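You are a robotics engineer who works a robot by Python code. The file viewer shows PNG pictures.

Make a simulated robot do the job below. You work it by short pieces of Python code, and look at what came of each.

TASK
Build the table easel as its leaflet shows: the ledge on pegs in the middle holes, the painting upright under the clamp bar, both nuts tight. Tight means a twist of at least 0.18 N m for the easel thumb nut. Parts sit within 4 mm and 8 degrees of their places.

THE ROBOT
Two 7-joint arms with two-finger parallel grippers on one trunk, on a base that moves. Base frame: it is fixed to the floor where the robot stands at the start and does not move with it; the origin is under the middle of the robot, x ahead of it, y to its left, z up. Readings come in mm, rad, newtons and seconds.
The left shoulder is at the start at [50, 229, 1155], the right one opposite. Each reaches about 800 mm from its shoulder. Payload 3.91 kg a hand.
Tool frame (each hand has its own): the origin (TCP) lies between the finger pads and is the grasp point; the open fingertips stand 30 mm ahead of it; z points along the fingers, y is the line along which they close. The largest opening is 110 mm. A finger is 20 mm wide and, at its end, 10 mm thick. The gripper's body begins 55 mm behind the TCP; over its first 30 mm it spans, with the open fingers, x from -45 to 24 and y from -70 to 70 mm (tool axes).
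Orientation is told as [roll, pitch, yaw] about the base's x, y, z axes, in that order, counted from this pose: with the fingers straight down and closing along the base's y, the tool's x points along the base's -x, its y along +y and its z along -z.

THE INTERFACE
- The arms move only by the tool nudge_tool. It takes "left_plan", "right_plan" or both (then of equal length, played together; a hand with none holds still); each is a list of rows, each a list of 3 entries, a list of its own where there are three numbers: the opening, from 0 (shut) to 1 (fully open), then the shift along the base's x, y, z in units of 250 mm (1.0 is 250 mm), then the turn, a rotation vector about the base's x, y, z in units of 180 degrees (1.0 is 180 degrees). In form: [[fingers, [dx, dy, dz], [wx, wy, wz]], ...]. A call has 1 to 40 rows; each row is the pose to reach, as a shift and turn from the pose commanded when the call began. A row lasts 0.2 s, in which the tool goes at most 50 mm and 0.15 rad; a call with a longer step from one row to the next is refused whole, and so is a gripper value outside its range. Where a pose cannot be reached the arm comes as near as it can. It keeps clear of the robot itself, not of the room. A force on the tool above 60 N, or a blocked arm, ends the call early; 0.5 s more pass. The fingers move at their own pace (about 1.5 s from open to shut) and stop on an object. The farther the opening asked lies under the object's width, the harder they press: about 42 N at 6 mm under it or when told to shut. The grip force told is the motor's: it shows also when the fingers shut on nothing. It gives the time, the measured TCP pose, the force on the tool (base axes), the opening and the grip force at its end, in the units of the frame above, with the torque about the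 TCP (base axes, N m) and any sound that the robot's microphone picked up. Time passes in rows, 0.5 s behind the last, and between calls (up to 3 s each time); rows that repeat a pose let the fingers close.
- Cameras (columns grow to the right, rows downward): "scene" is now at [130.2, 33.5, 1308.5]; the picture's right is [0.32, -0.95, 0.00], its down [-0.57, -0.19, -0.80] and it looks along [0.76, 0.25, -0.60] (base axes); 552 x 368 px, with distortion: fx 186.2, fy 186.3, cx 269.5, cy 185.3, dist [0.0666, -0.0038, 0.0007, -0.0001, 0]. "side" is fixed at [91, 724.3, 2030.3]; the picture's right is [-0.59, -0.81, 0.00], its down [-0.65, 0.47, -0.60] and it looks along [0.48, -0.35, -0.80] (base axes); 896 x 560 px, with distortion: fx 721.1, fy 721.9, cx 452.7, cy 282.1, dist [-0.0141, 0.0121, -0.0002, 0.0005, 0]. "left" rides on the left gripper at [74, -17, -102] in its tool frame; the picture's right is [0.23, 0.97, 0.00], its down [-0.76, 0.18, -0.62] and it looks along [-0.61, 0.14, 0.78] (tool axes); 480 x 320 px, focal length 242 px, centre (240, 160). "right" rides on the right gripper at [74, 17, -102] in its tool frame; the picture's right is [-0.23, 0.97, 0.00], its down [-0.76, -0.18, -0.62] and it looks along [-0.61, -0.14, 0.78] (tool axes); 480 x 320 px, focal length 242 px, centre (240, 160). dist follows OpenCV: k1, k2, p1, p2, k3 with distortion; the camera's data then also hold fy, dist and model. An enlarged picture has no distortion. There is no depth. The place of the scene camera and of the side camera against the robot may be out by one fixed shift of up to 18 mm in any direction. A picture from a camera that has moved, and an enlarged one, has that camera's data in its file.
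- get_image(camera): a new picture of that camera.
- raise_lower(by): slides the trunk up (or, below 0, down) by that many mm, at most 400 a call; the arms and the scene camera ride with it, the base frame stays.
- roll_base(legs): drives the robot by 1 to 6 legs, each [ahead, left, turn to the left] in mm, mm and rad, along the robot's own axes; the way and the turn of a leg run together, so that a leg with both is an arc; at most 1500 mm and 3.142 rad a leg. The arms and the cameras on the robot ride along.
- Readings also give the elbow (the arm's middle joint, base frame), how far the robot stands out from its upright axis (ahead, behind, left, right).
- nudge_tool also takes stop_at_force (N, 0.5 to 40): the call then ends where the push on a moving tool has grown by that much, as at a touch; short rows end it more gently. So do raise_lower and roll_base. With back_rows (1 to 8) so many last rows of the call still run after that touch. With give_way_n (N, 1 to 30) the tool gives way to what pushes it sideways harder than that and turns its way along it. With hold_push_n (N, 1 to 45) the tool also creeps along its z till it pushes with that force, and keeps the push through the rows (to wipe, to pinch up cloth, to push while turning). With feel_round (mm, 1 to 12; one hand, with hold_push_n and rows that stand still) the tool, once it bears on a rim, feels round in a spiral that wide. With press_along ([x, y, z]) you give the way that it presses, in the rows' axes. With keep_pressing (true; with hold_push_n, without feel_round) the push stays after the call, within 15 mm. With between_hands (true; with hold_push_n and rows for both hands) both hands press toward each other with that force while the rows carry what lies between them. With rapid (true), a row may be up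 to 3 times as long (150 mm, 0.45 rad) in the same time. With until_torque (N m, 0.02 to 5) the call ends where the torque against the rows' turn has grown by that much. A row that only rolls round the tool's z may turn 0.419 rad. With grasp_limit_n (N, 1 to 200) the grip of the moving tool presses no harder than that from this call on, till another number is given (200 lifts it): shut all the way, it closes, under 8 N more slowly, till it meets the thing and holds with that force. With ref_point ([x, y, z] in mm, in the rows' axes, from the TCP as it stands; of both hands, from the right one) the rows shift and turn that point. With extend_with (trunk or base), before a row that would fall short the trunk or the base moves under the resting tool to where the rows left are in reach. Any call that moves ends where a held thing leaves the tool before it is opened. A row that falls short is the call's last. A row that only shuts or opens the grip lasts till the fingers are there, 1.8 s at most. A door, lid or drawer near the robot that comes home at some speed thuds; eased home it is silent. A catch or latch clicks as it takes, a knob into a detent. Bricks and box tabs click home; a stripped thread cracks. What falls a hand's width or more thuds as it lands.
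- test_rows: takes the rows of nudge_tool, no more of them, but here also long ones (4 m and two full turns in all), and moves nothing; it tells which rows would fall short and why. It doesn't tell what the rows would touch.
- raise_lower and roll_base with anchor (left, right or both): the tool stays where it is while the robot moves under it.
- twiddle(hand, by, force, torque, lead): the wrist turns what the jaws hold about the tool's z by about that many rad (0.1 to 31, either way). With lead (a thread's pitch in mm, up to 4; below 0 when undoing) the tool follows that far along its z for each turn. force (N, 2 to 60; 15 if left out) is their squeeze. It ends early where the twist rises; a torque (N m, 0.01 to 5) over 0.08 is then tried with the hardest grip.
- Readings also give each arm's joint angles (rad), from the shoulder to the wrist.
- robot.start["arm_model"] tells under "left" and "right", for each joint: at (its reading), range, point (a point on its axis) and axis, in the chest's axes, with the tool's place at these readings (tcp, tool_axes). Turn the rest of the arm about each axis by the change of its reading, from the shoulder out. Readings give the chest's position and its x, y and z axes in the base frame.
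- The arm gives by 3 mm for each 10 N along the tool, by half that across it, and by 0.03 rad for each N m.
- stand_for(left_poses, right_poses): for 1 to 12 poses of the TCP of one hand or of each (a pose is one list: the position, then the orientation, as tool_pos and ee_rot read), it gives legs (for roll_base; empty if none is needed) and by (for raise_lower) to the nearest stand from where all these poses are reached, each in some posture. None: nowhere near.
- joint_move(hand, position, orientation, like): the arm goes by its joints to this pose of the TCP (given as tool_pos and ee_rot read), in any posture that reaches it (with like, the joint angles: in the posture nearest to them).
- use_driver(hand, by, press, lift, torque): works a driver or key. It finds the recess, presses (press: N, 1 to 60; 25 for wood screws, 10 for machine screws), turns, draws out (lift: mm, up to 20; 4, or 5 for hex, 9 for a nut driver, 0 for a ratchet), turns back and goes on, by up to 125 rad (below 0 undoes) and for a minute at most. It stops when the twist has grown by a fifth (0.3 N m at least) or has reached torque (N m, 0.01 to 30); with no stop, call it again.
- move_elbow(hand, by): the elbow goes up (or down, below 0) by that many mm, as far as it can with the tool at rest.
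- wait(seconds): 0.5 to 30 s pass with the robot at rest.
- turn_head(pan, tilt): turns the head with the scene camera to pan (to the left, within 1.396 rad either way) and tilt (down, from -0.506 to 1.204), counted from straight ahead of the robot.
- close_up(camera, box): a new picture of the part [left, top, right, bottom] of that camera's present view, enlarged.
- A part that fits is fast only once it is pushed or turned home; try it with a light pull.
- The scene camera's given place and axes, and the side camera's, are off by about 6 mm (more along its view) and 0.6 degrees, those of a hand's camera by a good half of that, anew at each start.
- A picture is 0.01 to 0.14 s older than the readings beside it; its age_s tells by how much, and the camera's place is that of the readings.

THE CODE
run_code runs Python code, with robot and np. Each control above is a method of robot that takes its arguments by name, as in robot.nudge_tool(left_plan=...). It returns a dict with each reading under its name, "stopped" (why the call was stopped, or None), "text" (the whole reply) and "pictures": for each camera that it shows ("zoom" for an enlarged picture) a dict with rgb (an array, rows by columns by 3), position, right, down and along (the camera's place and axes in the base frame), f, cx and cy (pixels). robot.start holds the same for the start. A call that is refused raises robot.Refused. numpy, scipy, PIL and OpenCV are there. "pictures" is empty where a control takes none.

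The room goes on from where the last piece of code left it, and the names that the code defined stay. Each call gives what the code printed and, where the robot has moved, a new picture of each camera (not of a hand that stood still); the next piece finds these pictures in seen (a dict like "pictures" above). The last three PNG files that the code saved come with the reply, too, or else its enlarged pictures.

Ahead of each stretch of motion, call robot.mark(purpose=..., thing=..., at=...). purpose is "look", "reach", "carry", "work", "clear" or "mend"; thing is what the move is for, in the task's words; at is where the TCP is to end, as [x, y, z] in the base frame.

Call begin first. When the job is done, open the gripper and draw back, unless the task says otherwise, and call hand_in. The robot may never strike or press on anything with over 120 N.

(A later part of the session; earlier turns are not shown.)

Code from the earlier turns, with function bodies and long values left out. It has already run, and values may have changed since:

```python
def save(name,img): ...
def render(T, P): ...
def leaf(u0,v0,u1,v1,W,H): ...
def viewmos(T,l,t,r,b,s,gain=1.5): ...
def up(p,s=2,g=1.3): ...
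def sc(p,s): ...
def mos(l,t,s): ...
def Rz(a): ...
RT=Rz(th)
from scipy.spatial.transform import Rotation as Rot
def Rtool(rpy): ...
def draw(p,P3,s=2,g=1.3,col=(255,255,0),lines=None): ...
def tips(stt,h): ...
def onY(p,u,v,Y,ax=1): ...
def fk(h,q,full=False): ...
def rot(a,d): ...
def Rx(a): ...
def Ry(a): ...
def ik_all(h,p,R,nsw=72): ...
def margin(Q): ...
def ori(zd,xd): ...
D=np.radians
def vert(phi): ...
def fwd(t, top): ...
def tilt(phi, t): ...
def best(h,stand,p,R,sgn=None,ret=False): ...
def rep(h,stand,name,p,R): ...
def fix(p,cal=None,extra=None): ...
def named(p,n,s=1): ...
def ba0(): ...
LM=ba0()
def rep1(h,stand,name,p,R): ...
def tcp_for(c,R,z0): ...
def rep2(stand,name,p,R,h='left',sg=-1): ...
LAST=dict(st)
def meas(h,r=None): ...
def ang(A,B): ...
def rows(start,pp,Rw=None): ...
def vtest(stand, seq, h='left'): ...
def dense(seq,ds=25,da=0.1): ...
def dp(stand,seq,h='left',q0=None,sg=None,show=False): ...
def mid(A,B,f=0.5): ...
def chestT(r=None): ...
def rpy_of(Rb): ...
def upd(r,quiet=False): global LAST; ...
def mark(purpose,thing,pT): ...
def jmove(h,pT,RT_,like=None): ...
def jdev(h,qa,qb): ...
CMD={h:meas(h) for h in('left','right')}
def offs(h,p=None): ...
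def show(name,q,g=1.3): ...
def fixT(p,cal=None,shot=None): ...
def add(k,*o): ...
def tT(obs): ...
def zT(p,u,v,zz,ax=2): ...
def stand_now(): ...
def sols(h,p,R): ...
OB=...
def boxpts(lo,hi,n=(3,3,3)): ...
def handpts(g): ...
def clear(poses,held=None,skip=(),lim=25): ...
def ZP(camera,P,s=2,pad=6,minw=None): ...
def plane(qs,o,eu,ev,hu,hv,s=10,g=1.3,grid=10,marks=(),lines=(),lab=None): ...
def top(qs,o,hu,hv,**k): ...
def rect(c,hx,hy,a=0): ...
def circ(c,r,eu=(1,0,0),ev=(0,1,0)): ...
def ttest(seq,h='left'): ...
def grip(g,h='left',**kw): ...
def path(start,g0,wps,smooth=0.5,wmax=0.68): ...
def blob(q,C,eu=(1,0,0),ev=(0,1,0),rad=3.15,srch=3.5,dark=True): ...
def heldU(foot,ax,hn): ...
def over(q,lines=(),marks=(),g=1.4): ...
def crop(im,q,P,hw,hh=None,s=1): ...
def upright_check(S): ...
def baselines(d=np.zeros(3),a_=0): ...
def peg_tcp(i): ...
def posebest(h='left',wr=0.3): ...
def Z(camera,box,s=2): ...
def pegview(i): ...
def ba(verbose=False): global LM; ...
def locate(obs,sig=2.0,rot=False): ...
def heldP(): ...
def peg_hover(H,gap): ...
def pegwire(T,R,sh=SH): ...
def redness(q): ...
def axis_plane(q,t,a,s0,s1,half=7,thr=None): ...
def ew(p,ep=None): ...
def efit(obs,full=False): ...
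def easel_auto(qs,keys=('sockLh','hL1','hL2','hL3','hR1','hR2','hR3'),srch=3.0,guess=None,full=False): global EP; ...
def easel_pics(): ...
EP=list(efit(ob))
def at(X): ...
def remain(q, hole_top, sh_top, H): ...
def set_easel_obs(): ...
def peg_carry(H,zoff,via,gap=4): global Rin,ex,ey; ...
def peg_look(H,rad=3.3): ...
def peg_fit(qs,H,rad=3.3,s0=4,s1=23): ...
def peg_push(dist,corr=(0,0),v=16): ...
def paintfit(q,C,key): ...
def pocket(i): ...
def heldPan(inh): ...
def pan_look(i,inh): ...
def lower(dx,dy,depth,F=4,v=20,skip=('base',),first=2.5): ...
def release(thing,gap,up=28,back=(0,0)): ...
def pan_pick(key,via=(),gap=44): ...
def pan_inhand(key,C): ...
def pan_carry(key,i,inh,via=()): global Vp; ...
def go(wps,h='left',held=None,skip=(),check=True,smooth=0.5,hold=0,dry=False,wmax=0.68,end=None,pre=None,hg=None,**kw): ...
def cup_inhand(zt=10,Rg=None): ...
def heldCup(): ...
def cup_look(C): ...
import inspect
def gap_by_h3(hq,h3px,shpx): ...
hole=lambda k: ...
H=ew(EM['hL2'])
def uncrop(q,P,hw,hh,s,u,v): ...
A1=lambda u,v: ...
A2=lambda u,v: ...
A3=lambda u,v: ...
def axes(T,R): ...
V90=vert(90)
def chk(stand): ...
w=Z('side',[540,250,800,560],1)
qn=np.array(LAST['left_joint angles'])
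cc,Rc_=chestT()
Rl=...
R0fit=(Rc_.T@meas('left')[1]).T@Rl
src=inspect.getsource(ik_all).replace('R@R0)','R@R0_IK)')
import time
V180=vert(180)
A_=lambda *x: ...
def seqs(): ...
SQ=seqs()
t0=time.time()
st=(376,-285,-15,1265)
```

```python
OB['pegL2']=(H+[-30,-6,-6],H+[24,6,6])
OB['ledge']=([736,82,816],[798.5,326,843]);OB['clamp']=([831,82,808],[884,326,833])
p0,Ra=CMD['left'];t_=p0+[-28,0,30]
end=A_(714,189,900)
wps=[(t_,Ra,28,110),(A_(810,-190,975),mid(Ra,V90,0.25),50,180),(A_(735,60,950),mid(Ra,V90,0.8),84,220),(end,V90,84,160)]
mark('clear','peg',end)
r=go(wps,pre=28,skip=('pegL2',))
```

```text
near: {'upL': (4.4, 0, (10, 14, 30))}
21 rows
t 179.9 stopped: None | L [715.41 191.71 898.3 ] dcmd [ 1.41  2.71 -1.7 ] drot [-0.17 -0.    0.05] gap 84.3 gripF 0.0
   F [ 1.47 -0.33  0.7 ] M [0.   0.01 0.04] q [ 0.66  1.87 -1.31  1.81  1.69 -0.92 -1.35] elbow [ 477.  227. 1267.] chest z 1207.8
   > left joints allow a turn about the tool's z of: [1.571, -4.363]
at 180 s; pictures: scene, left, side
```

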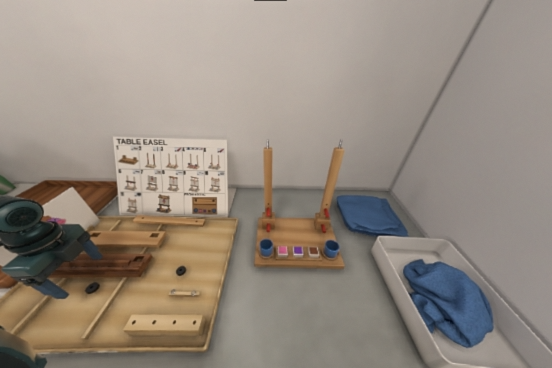

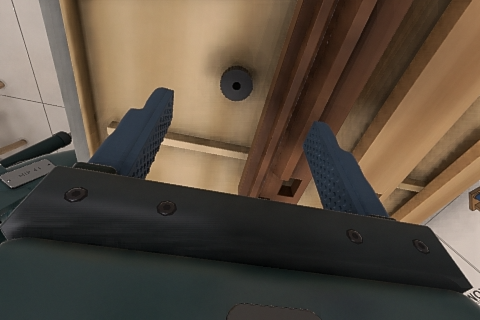

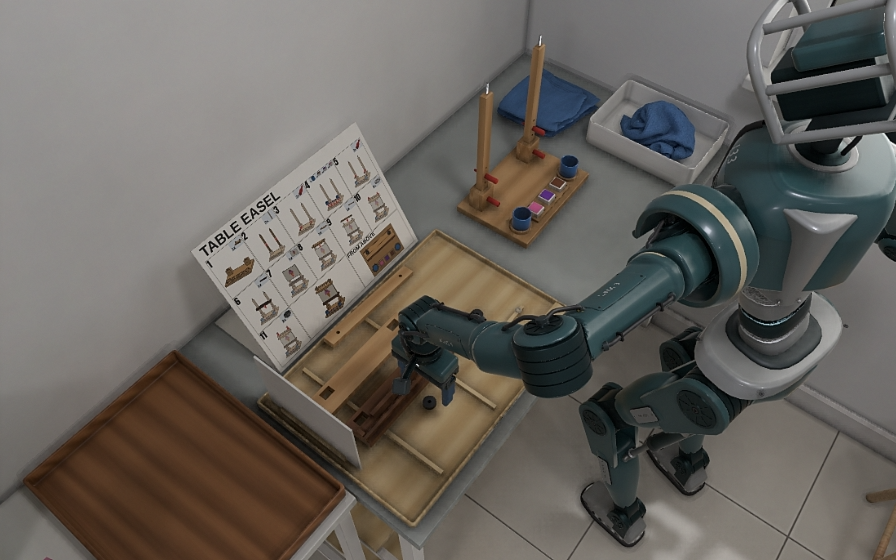

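```python
sb,sc_=easel_pics();easel_auto([sb,sc_],keys=('hL1','hL3','hR1','hR3'),srch=4)
pr,Rr=meas('right');Pp,rr_=handpts(110);Wr=(Pp*[1,-1,1])@Rr.T+pr
print(pr,(Wr+rr_[:,None]).max(0),(Wr-rr_[:,None]).min(0),RT.T@np.array(LAST['right_elbow']),LAST['right_joint angles'])
ts=ZP('side',[ew([0,95,1150]),ew([0,-95,1150]),ew([0,95,1110])],2);tc=ZP('scene',[ew([0,95,1160]),ew([0,-95,1160]),ew([0,95,1110]),ew([0,-95,1110])],3)
def upwire(y,z0=1124,dx=0,dy=0):
    return [np.array([ew([sx*7.8+dx,y+sy*12+dy,z0]) for sx,sy in((-1,-1),(-1,1),(1,1),(1,-1),(-1,-1))]),circ(ew([dx,y+dy,1152]),3)]
save('a.png',over(ts,upwire(95)+upwire(-95),g=1.5));save('b.png',over(tc,upwire(95)+upwire(-95),g=1.2))
```

```text
skip scene hL1 3.26 0.34
[('side', 'hL1'), ('side', 'hL3'), ('side', 'hR1'), ('side', 'hR3'), ('scene', 'hL3'), ('scene', 'hR1'), ('scene', 'hR3')]
easel [ 932.72 -364.22    1.33] res [ 0.1 -0.   0.2 -0.1  0.3  0.   0.3 -0.1 -0.3 -0.4 -0.1 -0.2 -0.2 -0.3]
[ 457.37 -584.36  760.6 ] [ 527.93 -508.94  996.95] [ 375.37 -694.29  718.25] [ 146.9  -601.91  955.6 ] [-0.545, 0.419, 0.056, 2.159, -2.457, 1.546, -2.044]
at 180 s; pictures: a.png, b.png
```

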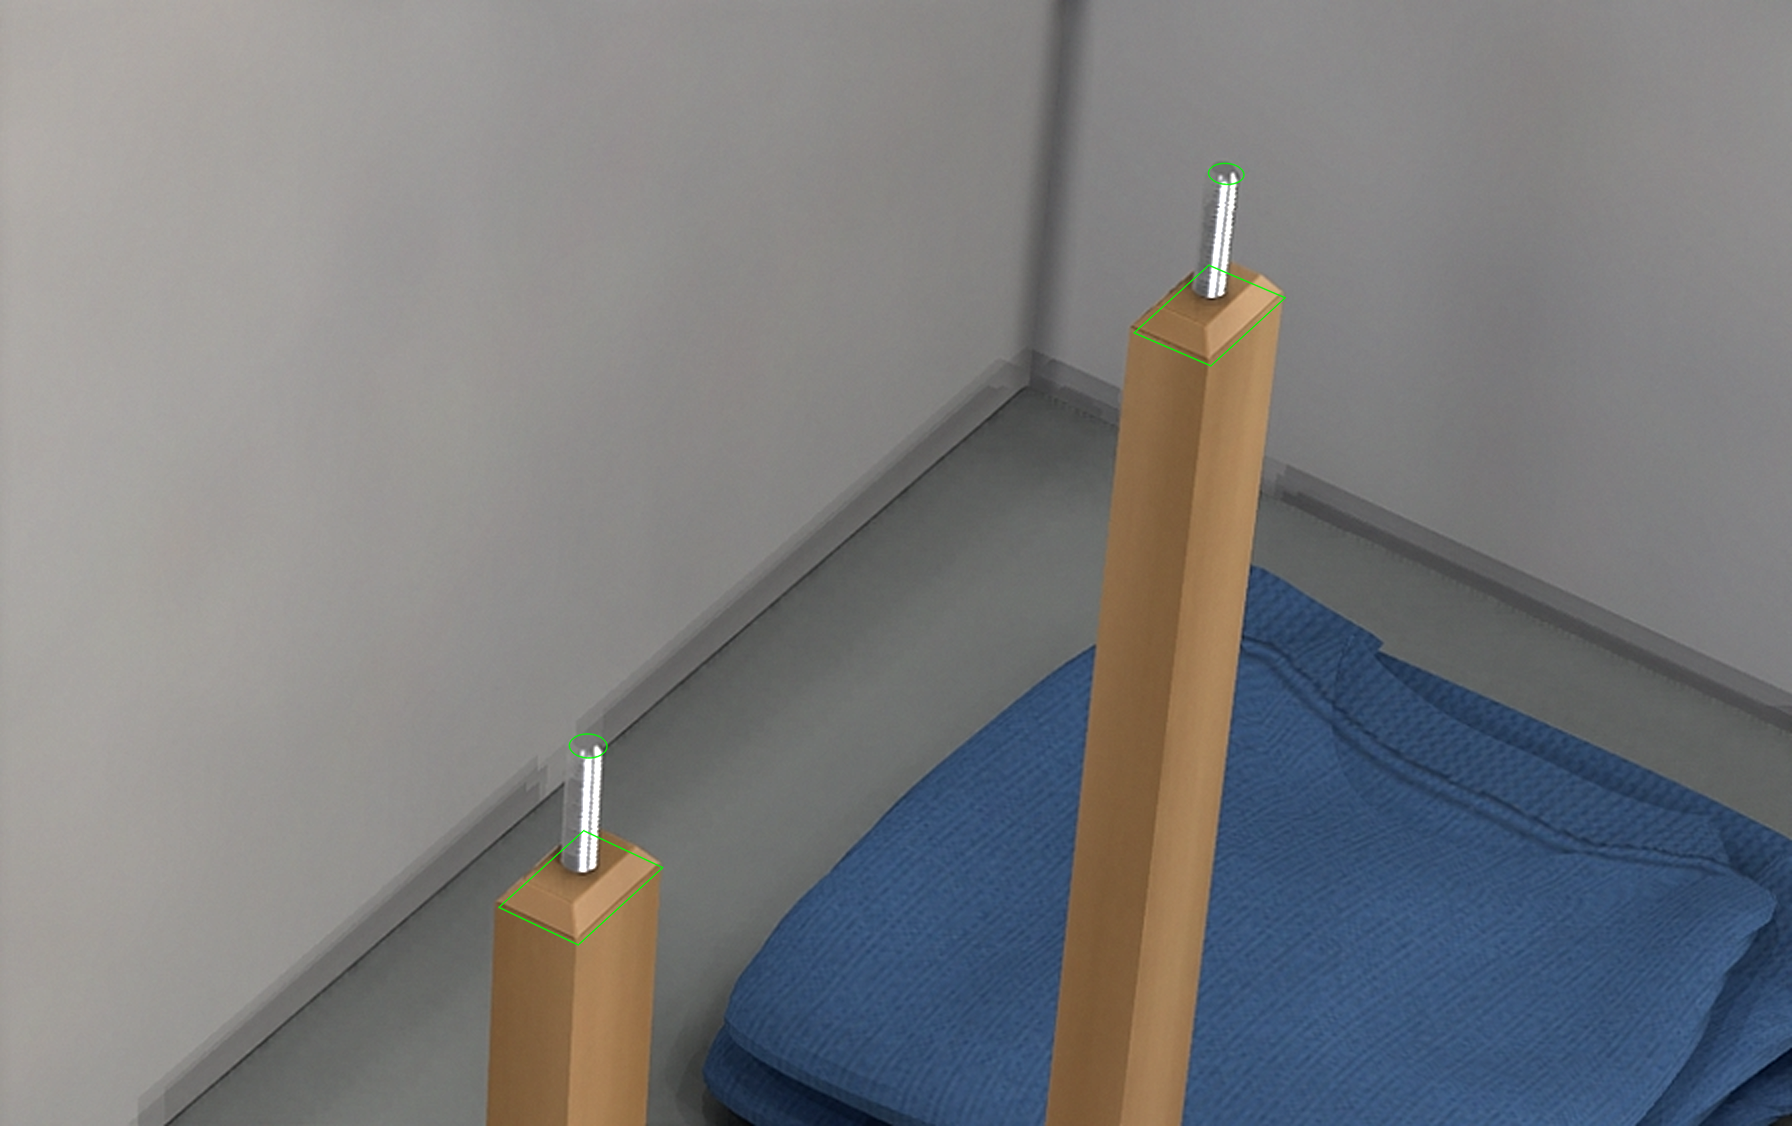

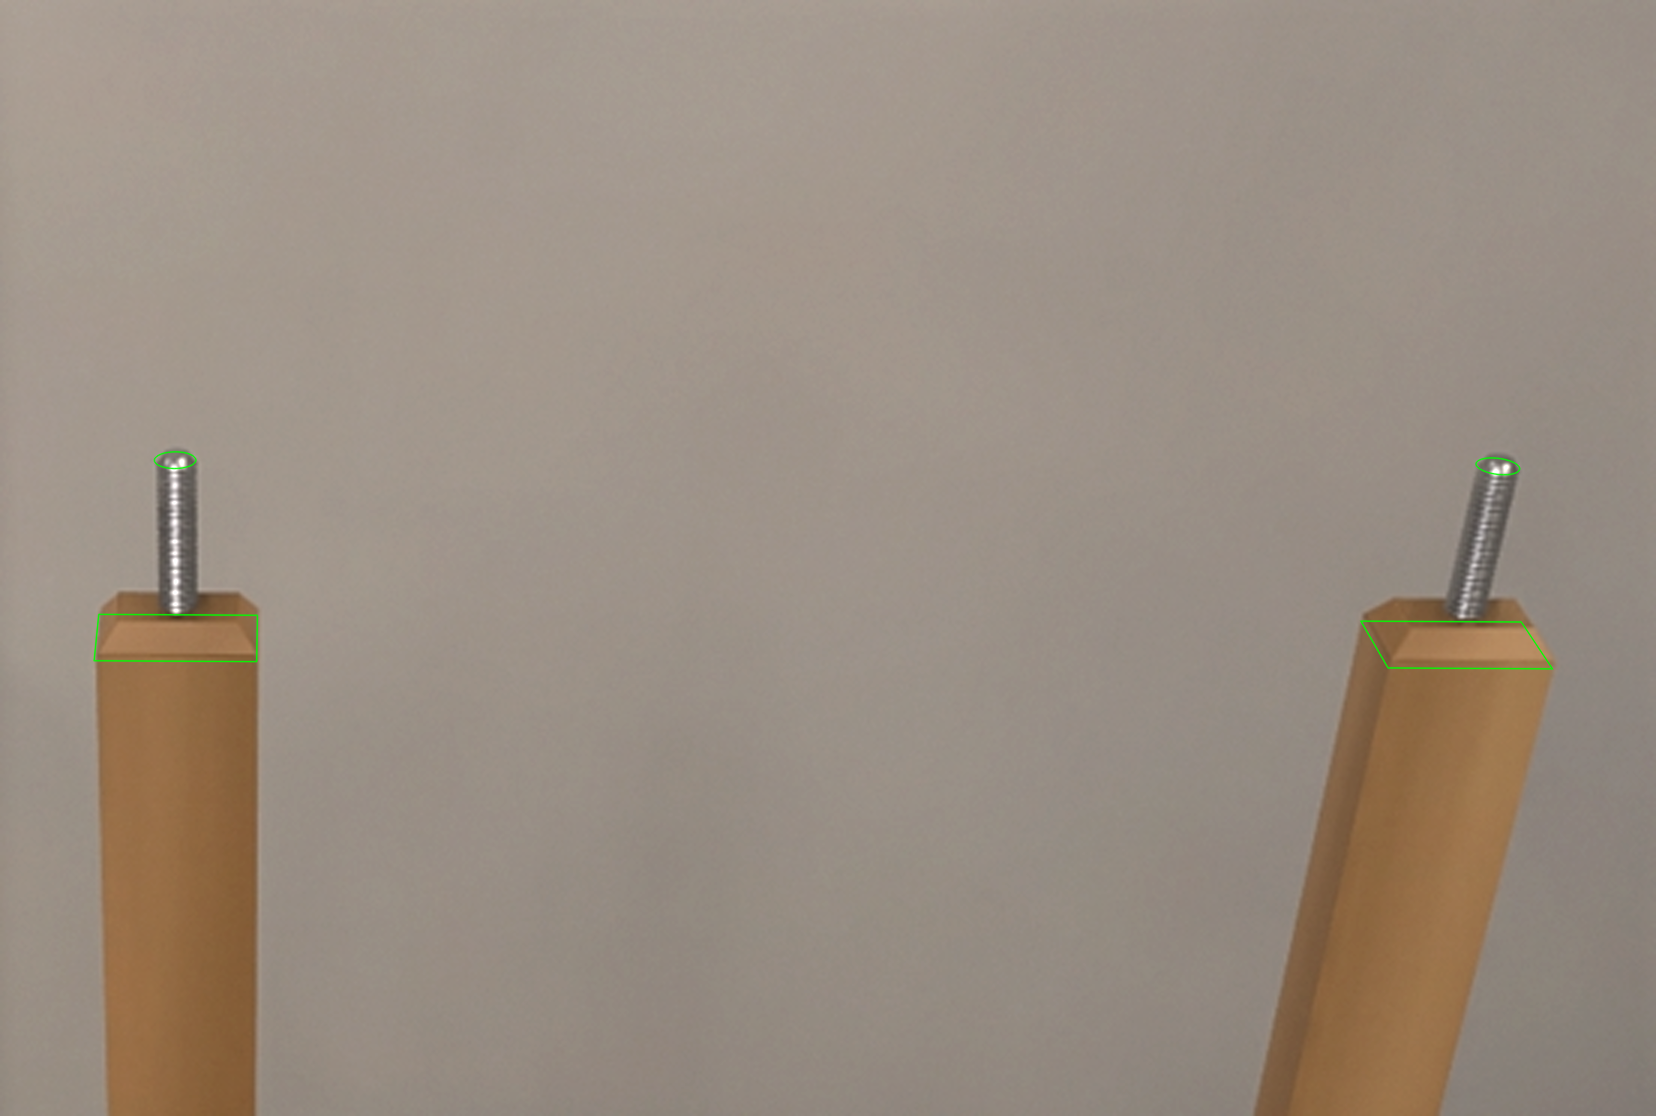

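```python
for k,(s_,c_) in {'studL base':((581,862),(178,606)),'studR base':((1210,289),(1466,612)),'studL tip':((586,741),(175,455)),'studR tip':((1224,170),(1498,460)),'L front-left top':((573,907),(117,622)),'R front-left top':((1205,331),(1411,628))}.items():
    X,e=tT([(ts,*s_),(tc,*c_)]);print(k,X,e,Rz(-D(EP[2]))@(X-[EP[0],EP[1],0]))
mark('reach','ledge',[767,186,958])
r=robot.raise_lower(by=58);upd(r,True);print(r['stopped'],stand_now())
r=robot.roll_base(legs=[[52,12,0]],anchor='right');upd(r,True);print(r['stopped'],stand_now())
CMD={h:meas(h) for h in('left','right')};print(CMD);upd(r)
```

```text
studL base [ 930.84 -269.48 1128.82] [0.1 0.1] [   0.32   94.76 1128.82]
studR base [ 935.77 -459.9  1128.65] [0.2 0.2] [   0.83  -95.72 1128.65]
studL tip [ 930.93 -269.31 1152.58] [0. 0.] [   0.41   94.93 1152.58]
studR tip [ 935.32 -459.18 1152.63] [0.1 0.1] [   0.39  -94.99 1152.63]
L front-left top [ 925.91 -260.58 1128.21] [0.3 0.3] [  -4.4   103.77 1128.21]
R front-left top [ 930.38 -450.44 1128.23] [0.5 0.5] [  -4.34  -86.14 1128.23]
None [np.float64(321.0483495488239), np.float64(-281.57811927061414), np.float64(-16.202064631903394), np.float64(1264.3)]
stopped in leg 1: the robot was blocked (the scanner: something stands in the base's way); the commanded pose is now the measured one [np.float64(348.9922845994029), np.float64(-285.47510450140715), np.float64(-16.202064631903394), np.float64(1263.5)]
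{'left': (array([742.24, 190.75, 957.3 ]), array([[ 0.,  1.,  0.],
       [ 1., -0., -0.],
       [-0.,  0., -1.]])), 'right': (array([ 457.51, -583.88,  820.1 ]), array([[-0.37,  0.93,  0.07],
       [ 0.9 ,  0.34,  0.29],
       [ 0.24,  0.17, -0.95]]))}
t 184.3 stopped: stopped in leg 1: the robot was blocked (the scanner: something stands in the base's way); the commanded pose is now the measured one | L [742.24 190.75 957.3 ] dcmd [0. 0. 0.] drot [0. 0. 0.] gap 84.3 gripF 0.0
   F [-0.37 -0.2   0.1 ] M [-0.01 -0.01  0.02] q [ 0.66  1.88 -1.3   1.82  1.69 -0.92 -1.35] elbow [ 503.  224. 1330.] chest z 1263.5
   > stops so far: 1
   > stopped in leg 1: the robot was blocked (the scanner: something stands in the base's way); the commanded pose is now the measured one
at 184 s; pictures: scene, right, left, side
```

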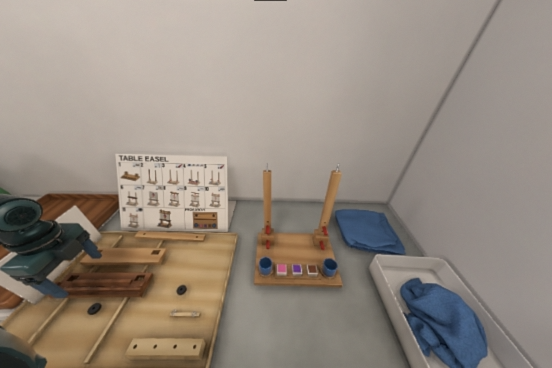

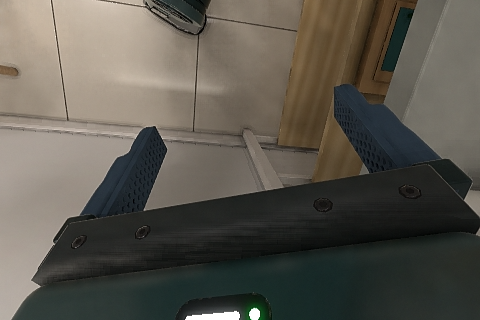

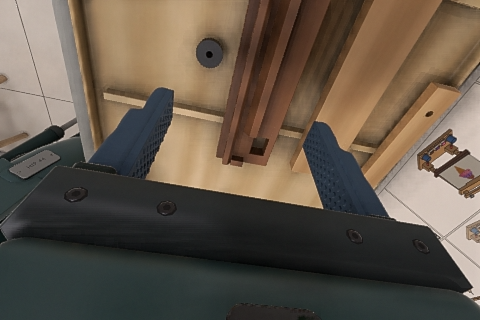

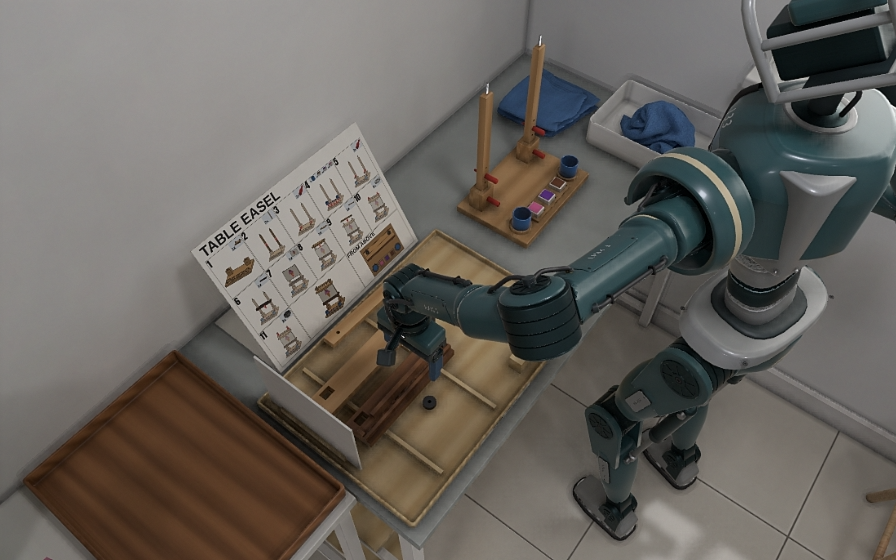

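```python
print(LAST['stands out'],LAST['trunk travel left (down, up)'])
st=stand_now();chk([float(x) for x in st])
print({k:round(float(dp(st,s,sg=-1)[0]),2) for k,s in SQ.items()})
ts=ZP('side',[ew([0,95,1150]),ew([0,-95,1150]),ew([0,95,1110])],2);tc=ZP('scene',[ew([0,95,1160]),ew([0,-95,1160]),ew([0,95,1110]),ew([0,-95,1110])],3)
save('b.png',over(tc,upwire(95,1125,0.4)+upwire(-95,1125,0.4),g=1.2))
ep0=list(EP);sb,sc_=easel_pics();easel_auto([sb,sc_],keys=('hL1','hL3','hR1','hR3'),srch=4);EP=ep0
lq=Z('left',[60,0,460,200],3)
def rectT(x0,x1,y0,y1,z): return np.array([[x0,y0,z],[x1,y0,z],[x1,y1,z],[x0,y1,z],[x0,y0,z]],float)
save('a.png',over(lq,[rectT(736.4,798.4,82.7,325.7,832.4),rectT(773.5,790.3,97.1,122.1,832.4),circ(LM['nutL'],11.5),circ(LM['topR'],3.3)],g=1.3))
```

```text
[307.0, 295.0, 658.0, 423.0] [-484.0, 19.0]
stand [348.9922845994029, -285.47510450140715, -16.202064631903394, 1263.5] shoulder [ 461.  -80. 1264.]
ledge pick        0.63 [-0.5  1.   0.3  1.5  1.1 -1.3 -1.5] d=468 elbow [ 481.  197. 1124.] n>0.1: 10
ledge hov         0.49 [ 2.   0.1 -2.   1.   2.1 -1.5 -0.6] d=558 elbow [ 742. -136. 1383.] n>0.1: 15
ledge down        0.57 [ 1.3  0.2 -1.6  0.9  1.4 -1.4 -0.5] d=562 elbow [ 759. -132. 1193.] n>0.1: 30
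paint pick        0.58 [ 0.4  1.3 -0.4  0.6  1.4 -1.4 -0.6] d=593 elbow [ 595.  192. 1194.] n>0.1: 19
paint up          0.65 [ 1.3  1.5 -1.6  0.7  1.8 -1.4 -0.5] d=585 elbow [ 589.  203. 1250.] n>0.1: 14
paint hov         0.58 [ 1.8  0.2 -1.9  1.1  1.9 -1.4 -0.5] d=535 elbow [ 762. -107. 1336.] n>0.1: 17
clamp pick        1.06 [ 0.8  1.3 -1.5  1.2  1.7 -1.  -1.5] d=531 elbow [ 611.  186. 1205.] n>0.1: 19
top pick          0.90 [ 1.   1.  -1.4  0.9  1.5 -1.1 -1.4] d=562 elbow [ 676.  123. 1166.] n>0.1: 25
top hov           0.49 [ 2.   0.2 -2.1  0.9  2.2 -1.5 -0.6] d=562 elbow [ 743. -131. 1382.] n>0.1: 16
wash              0.38 [-0.2  0.8 -0.2  2.1  0.6 -1.6 -0.8] d=330 elbow [ 485.  130. 1036.] n>0.1: 24
nutL             -1.00 [ 1.7  0.6  2.5  1.7 -1.6 -0.6  2.8] d=437 elbow [ 752.   28. 1276.] n>0.1: 0
studL             0.49 [ 2.1  0.4 -2.1  1.2  2.1 -1.5 -0.6] d=518 elbow [ 740.  -38. 1394.] n>0.1: 13
studR out 617.6669838941797
{'ledge': 0.25, 'paint': 0.23, 'clamp': 0.41, 'top': 0.45, 'wash': -1.0, 'nut': 0.16}
skip scene hL1 3.0 0.25
[('side', 'hL1'), ('side', 'hL3'), ('side', 'hR1'), ('side', 'hR3'), ('scene', 'hL3'), ('scene', 'hR1'), ('scene', 'hR3')]
easel [ 932.77 -364.36    1.34] res [ 0.2 -0.1  0.2 -0.2  0.3 -0.1  0.3 -0.2 -0.4 -0.3 -0.5 -0.1 -0.2 -0.2]
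at 184 s; pictures: b.png, a.png
```

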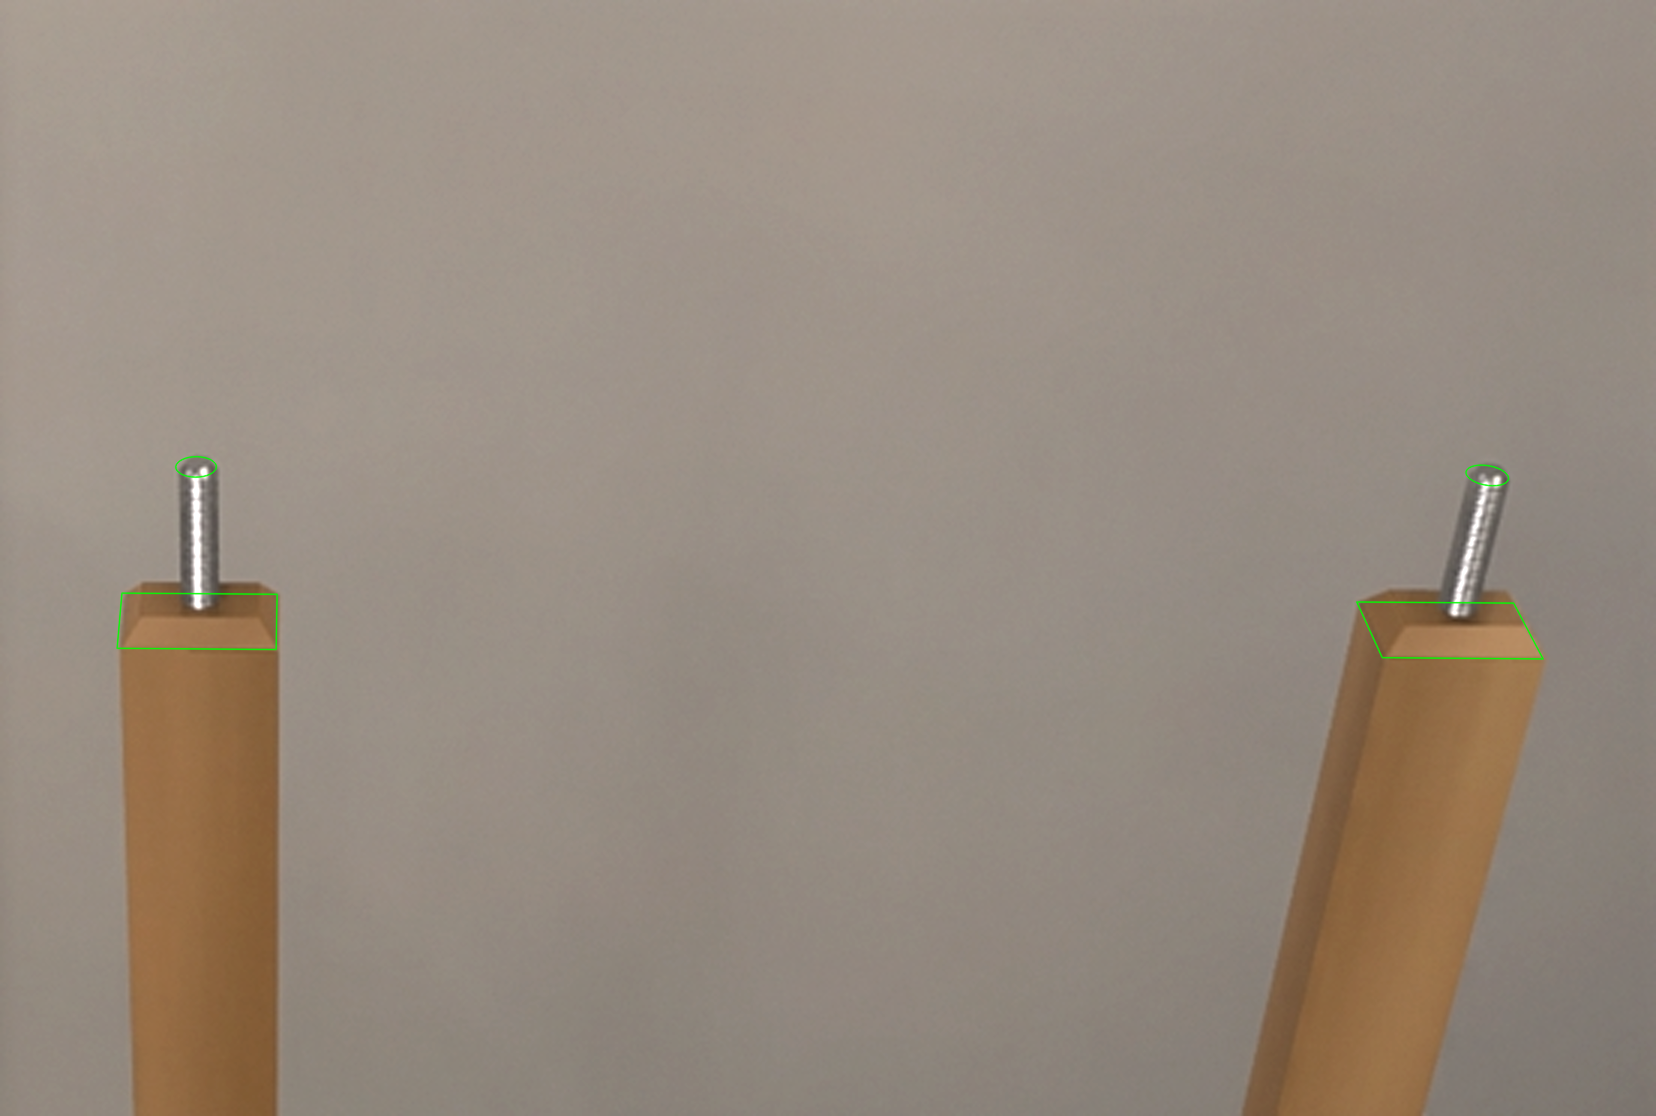

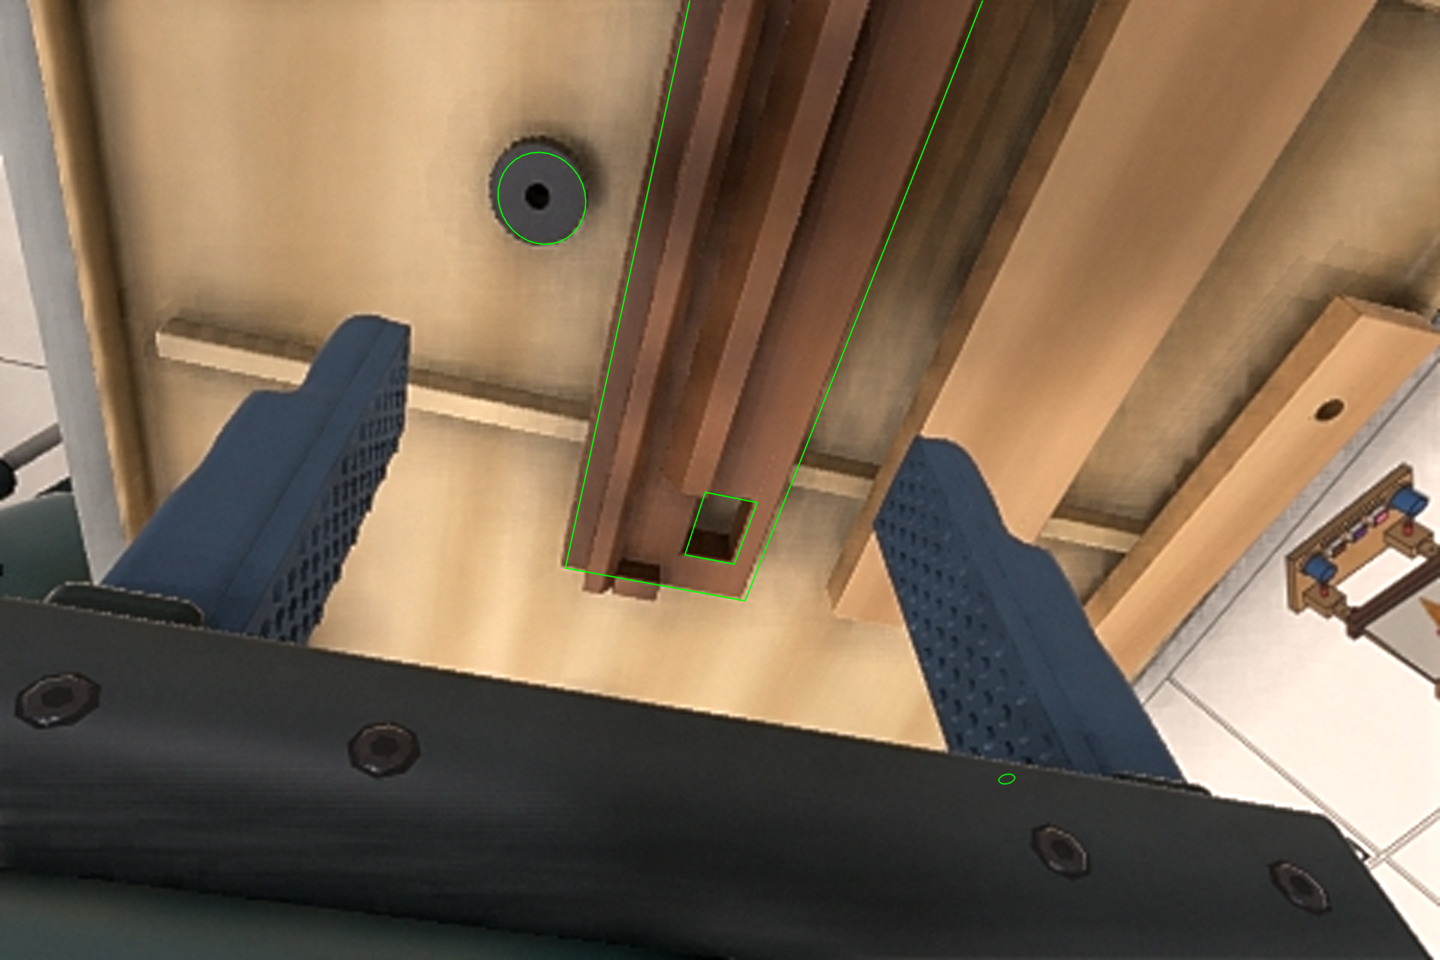

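```python
OB['nutL']=([698,179,804],[723,204,818.5]);OB['nutR']=([745,-33,804],[770,-8,818.5])
g=A_(767.6,179.3,850.6)
mark('reach','ledge',g)
r=go([(g+[0,0,48],V90,75,130),(g+[0,0,16],V90,75,80),(g,V90,75,35)],hold=1)
lq=Z('left',[100,0,400,200],3)
save('a.png',over(lq,[rectT(736.4,798.4,82.7,325.7,832.4),rectT(766.8,774.2,124.8,284.2,840.2),circ(LM['nutL'],12.3)],g=1.3))
```

```text
near: {'ledge': (5.9, 9, (-10, -38, 13)), 'nutL': (2.1, 9, (0, -48, 30))}
11 rows
t 186.5 stopped: None | L [768.1  178.39 849.8 ] dcmd [ 0.5  -0.91 -0.8 ] drot [-0.06 -0.06 -0.07] gap 75.3 gripF 0.1
   F [-0.4 -0.3  0.1] M [-0.02 -0.02 -0.03] q [ 0.57  1.58 -1.35  1.58  1.58 -0.78 -1.3 ] elbow [ 557.  218. 1254.] chest z 1263.5
   > left joints allow a turn about the tool's z of: [1.571, -4.189]
   > stops so far: 1
at 187 s; pictures: scene, left, side, a.png
```

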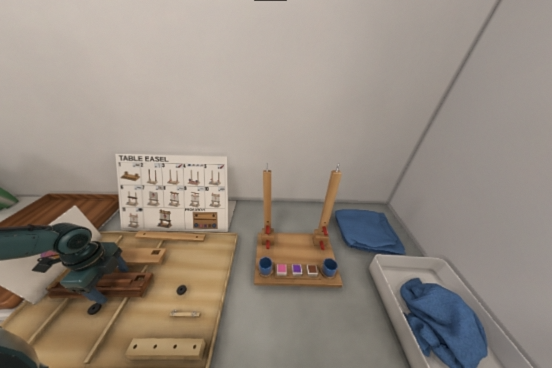

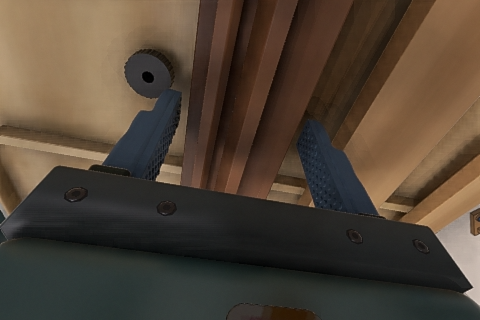

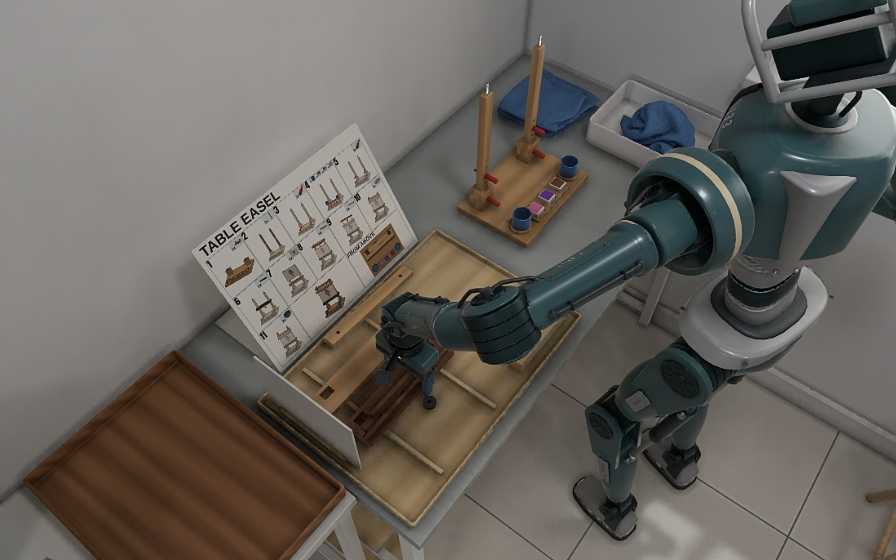

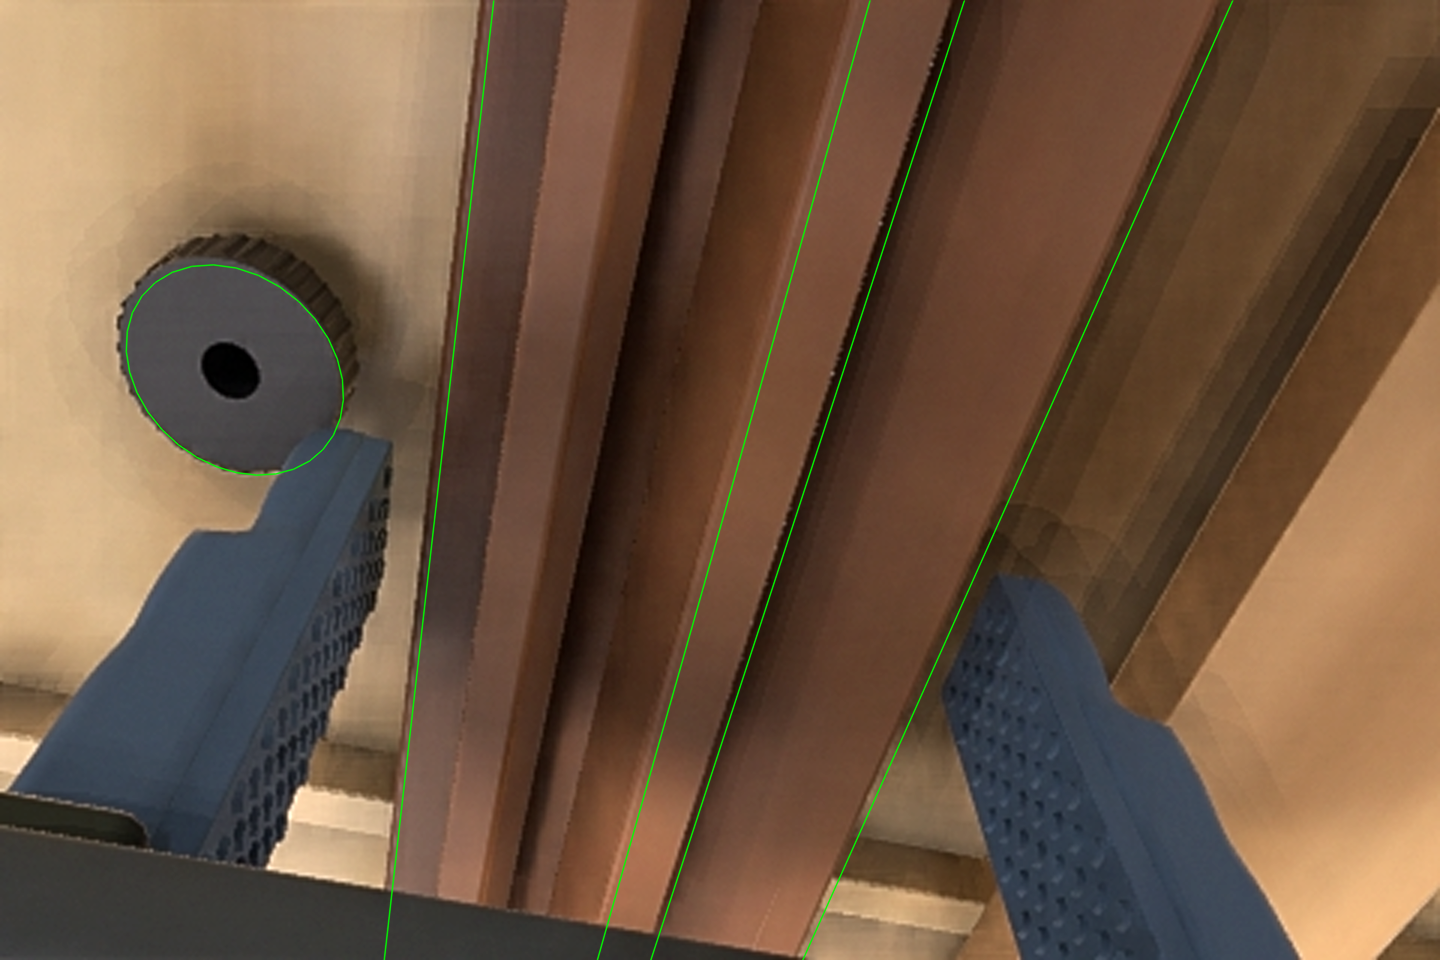

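```python
p0=CMD['left'][0].copy();t_=p0+[-0.5,0,-0.8]
r=go([(t_,V90,68,10)],check=False,smooth=0.2,skip=tuple(OB),end=0)
lq=Z('left',[100,0,400,200],3)
save('a.png',over(lq,[rectT(736.4,798.4,82.7,325.7,832.4),rectT(766.8,774.2,124.8,284.2,840.2),circ(LM['nutL'],12.3)],g=1.3))
```

```text
3 rows
t 188.1 stopped: None | L [767.67 178.73 849.8 ] dcmd [ 0.57 -0.57  0.  ] drot [-0.06 -0.    0.05] gap 61.5 gripF 41.9
   F [-0.11 -0.38 -0.2 ] M [ 0.13 -0.01  0.02] q [ 0.57  1.58 -1.35  1.58  1.58 -0.78 -1.3 ] elbow [ 557.  218. 1254.] chest z 1263.5
   > left joints allow a turn about the tool's z of: [1.571, -4.189]
   > stops so far: 1
at 188 s; pictures: scene, left, side, a.png
```

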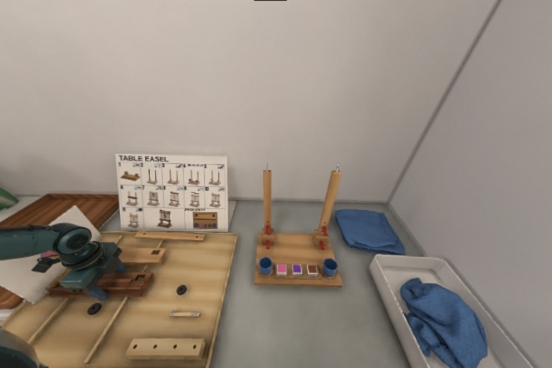

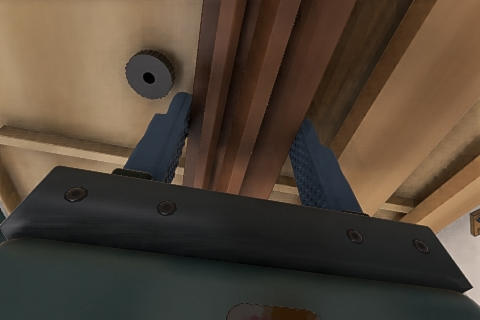

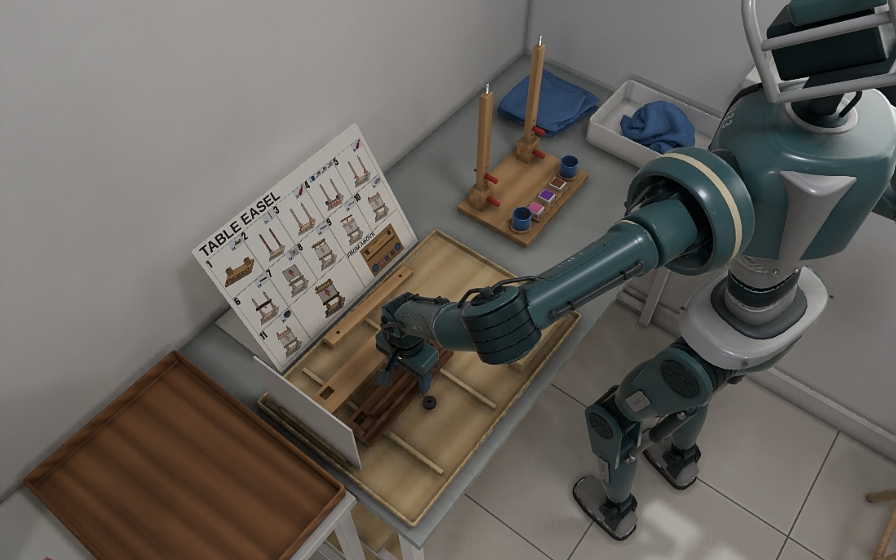

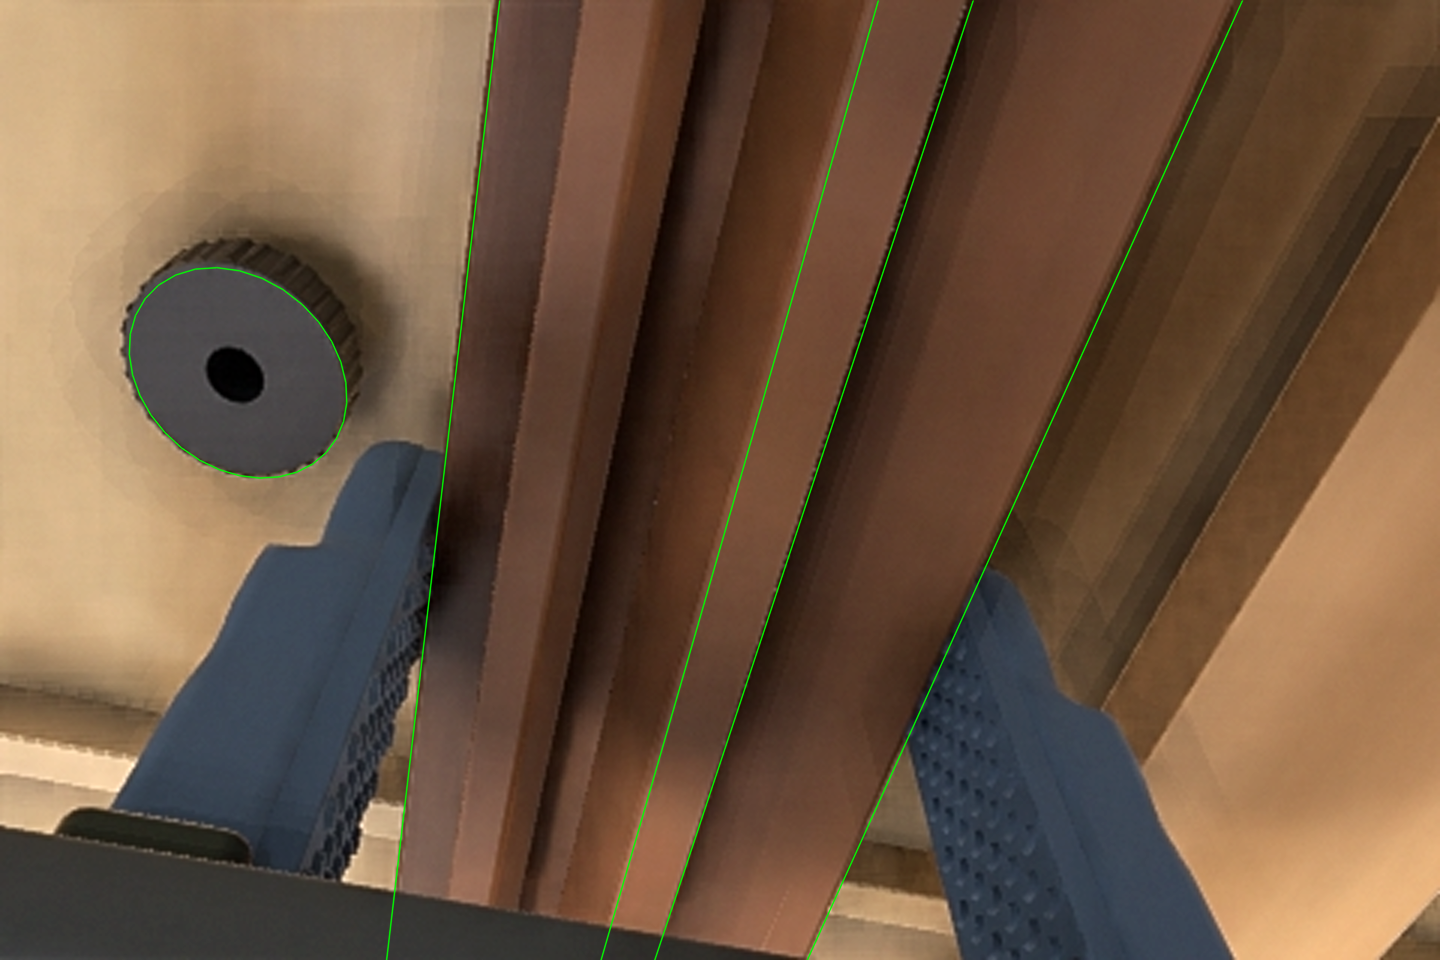

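```python
T,R=posebest();BO=R.T@(A_(781.85,204.4,832.4)-T);BR_=V90.T.copy()   # bar origin and axes in the tool
print(BO)
def barpts(x0,x1,y,z0,z1): return BO+boxpts([x0,-y,z0],[x1,y,z1],(4,13,2))@BR_.T
def barpose(pe,yaw=0,roll=0,pitch=0):
    Rb=Rz(D(EP[2]+yaw))@Rx(D(roll))@Ry(D(pitch));Rt=Rb@BR_.T;return ew(pe)-Rt@BO,Rt
OB.pop('ledge',None);set_easel_obs()
hov,Rh=barpose([0.4,0,1160+15.7]);print(hov)
p0=CMD['left'][0].copy()
wps=[(p0+[0,0,50],V90,None,80),(A_(785,10,1020),V90,None,200),(A_(815,-250,1160),Rh,None,220),(hov+[-62,10,13],Rh,None,170),(hov+[-14,0,5],Rh,None,90),(hov,Rh,None,35)]
heldB=barpts(-45.5,16.6,121.5,-15.7,10)
mark('carry','ledge',barpose([0,0,917+15.7])[0])
pp=go(wps,held=heldB,hg=62,skip=('table','tray','nutL'),hold=2,dry=True)
```

```text
[25.27 14.59 17.38]
[ 919.12 -389.82 1193.08]
near: {'upR': (8.0, 26, 'held'), 'upL': (8.0, 26, 'held')}
29 rows
at 188 s; pictures: scene, side
```

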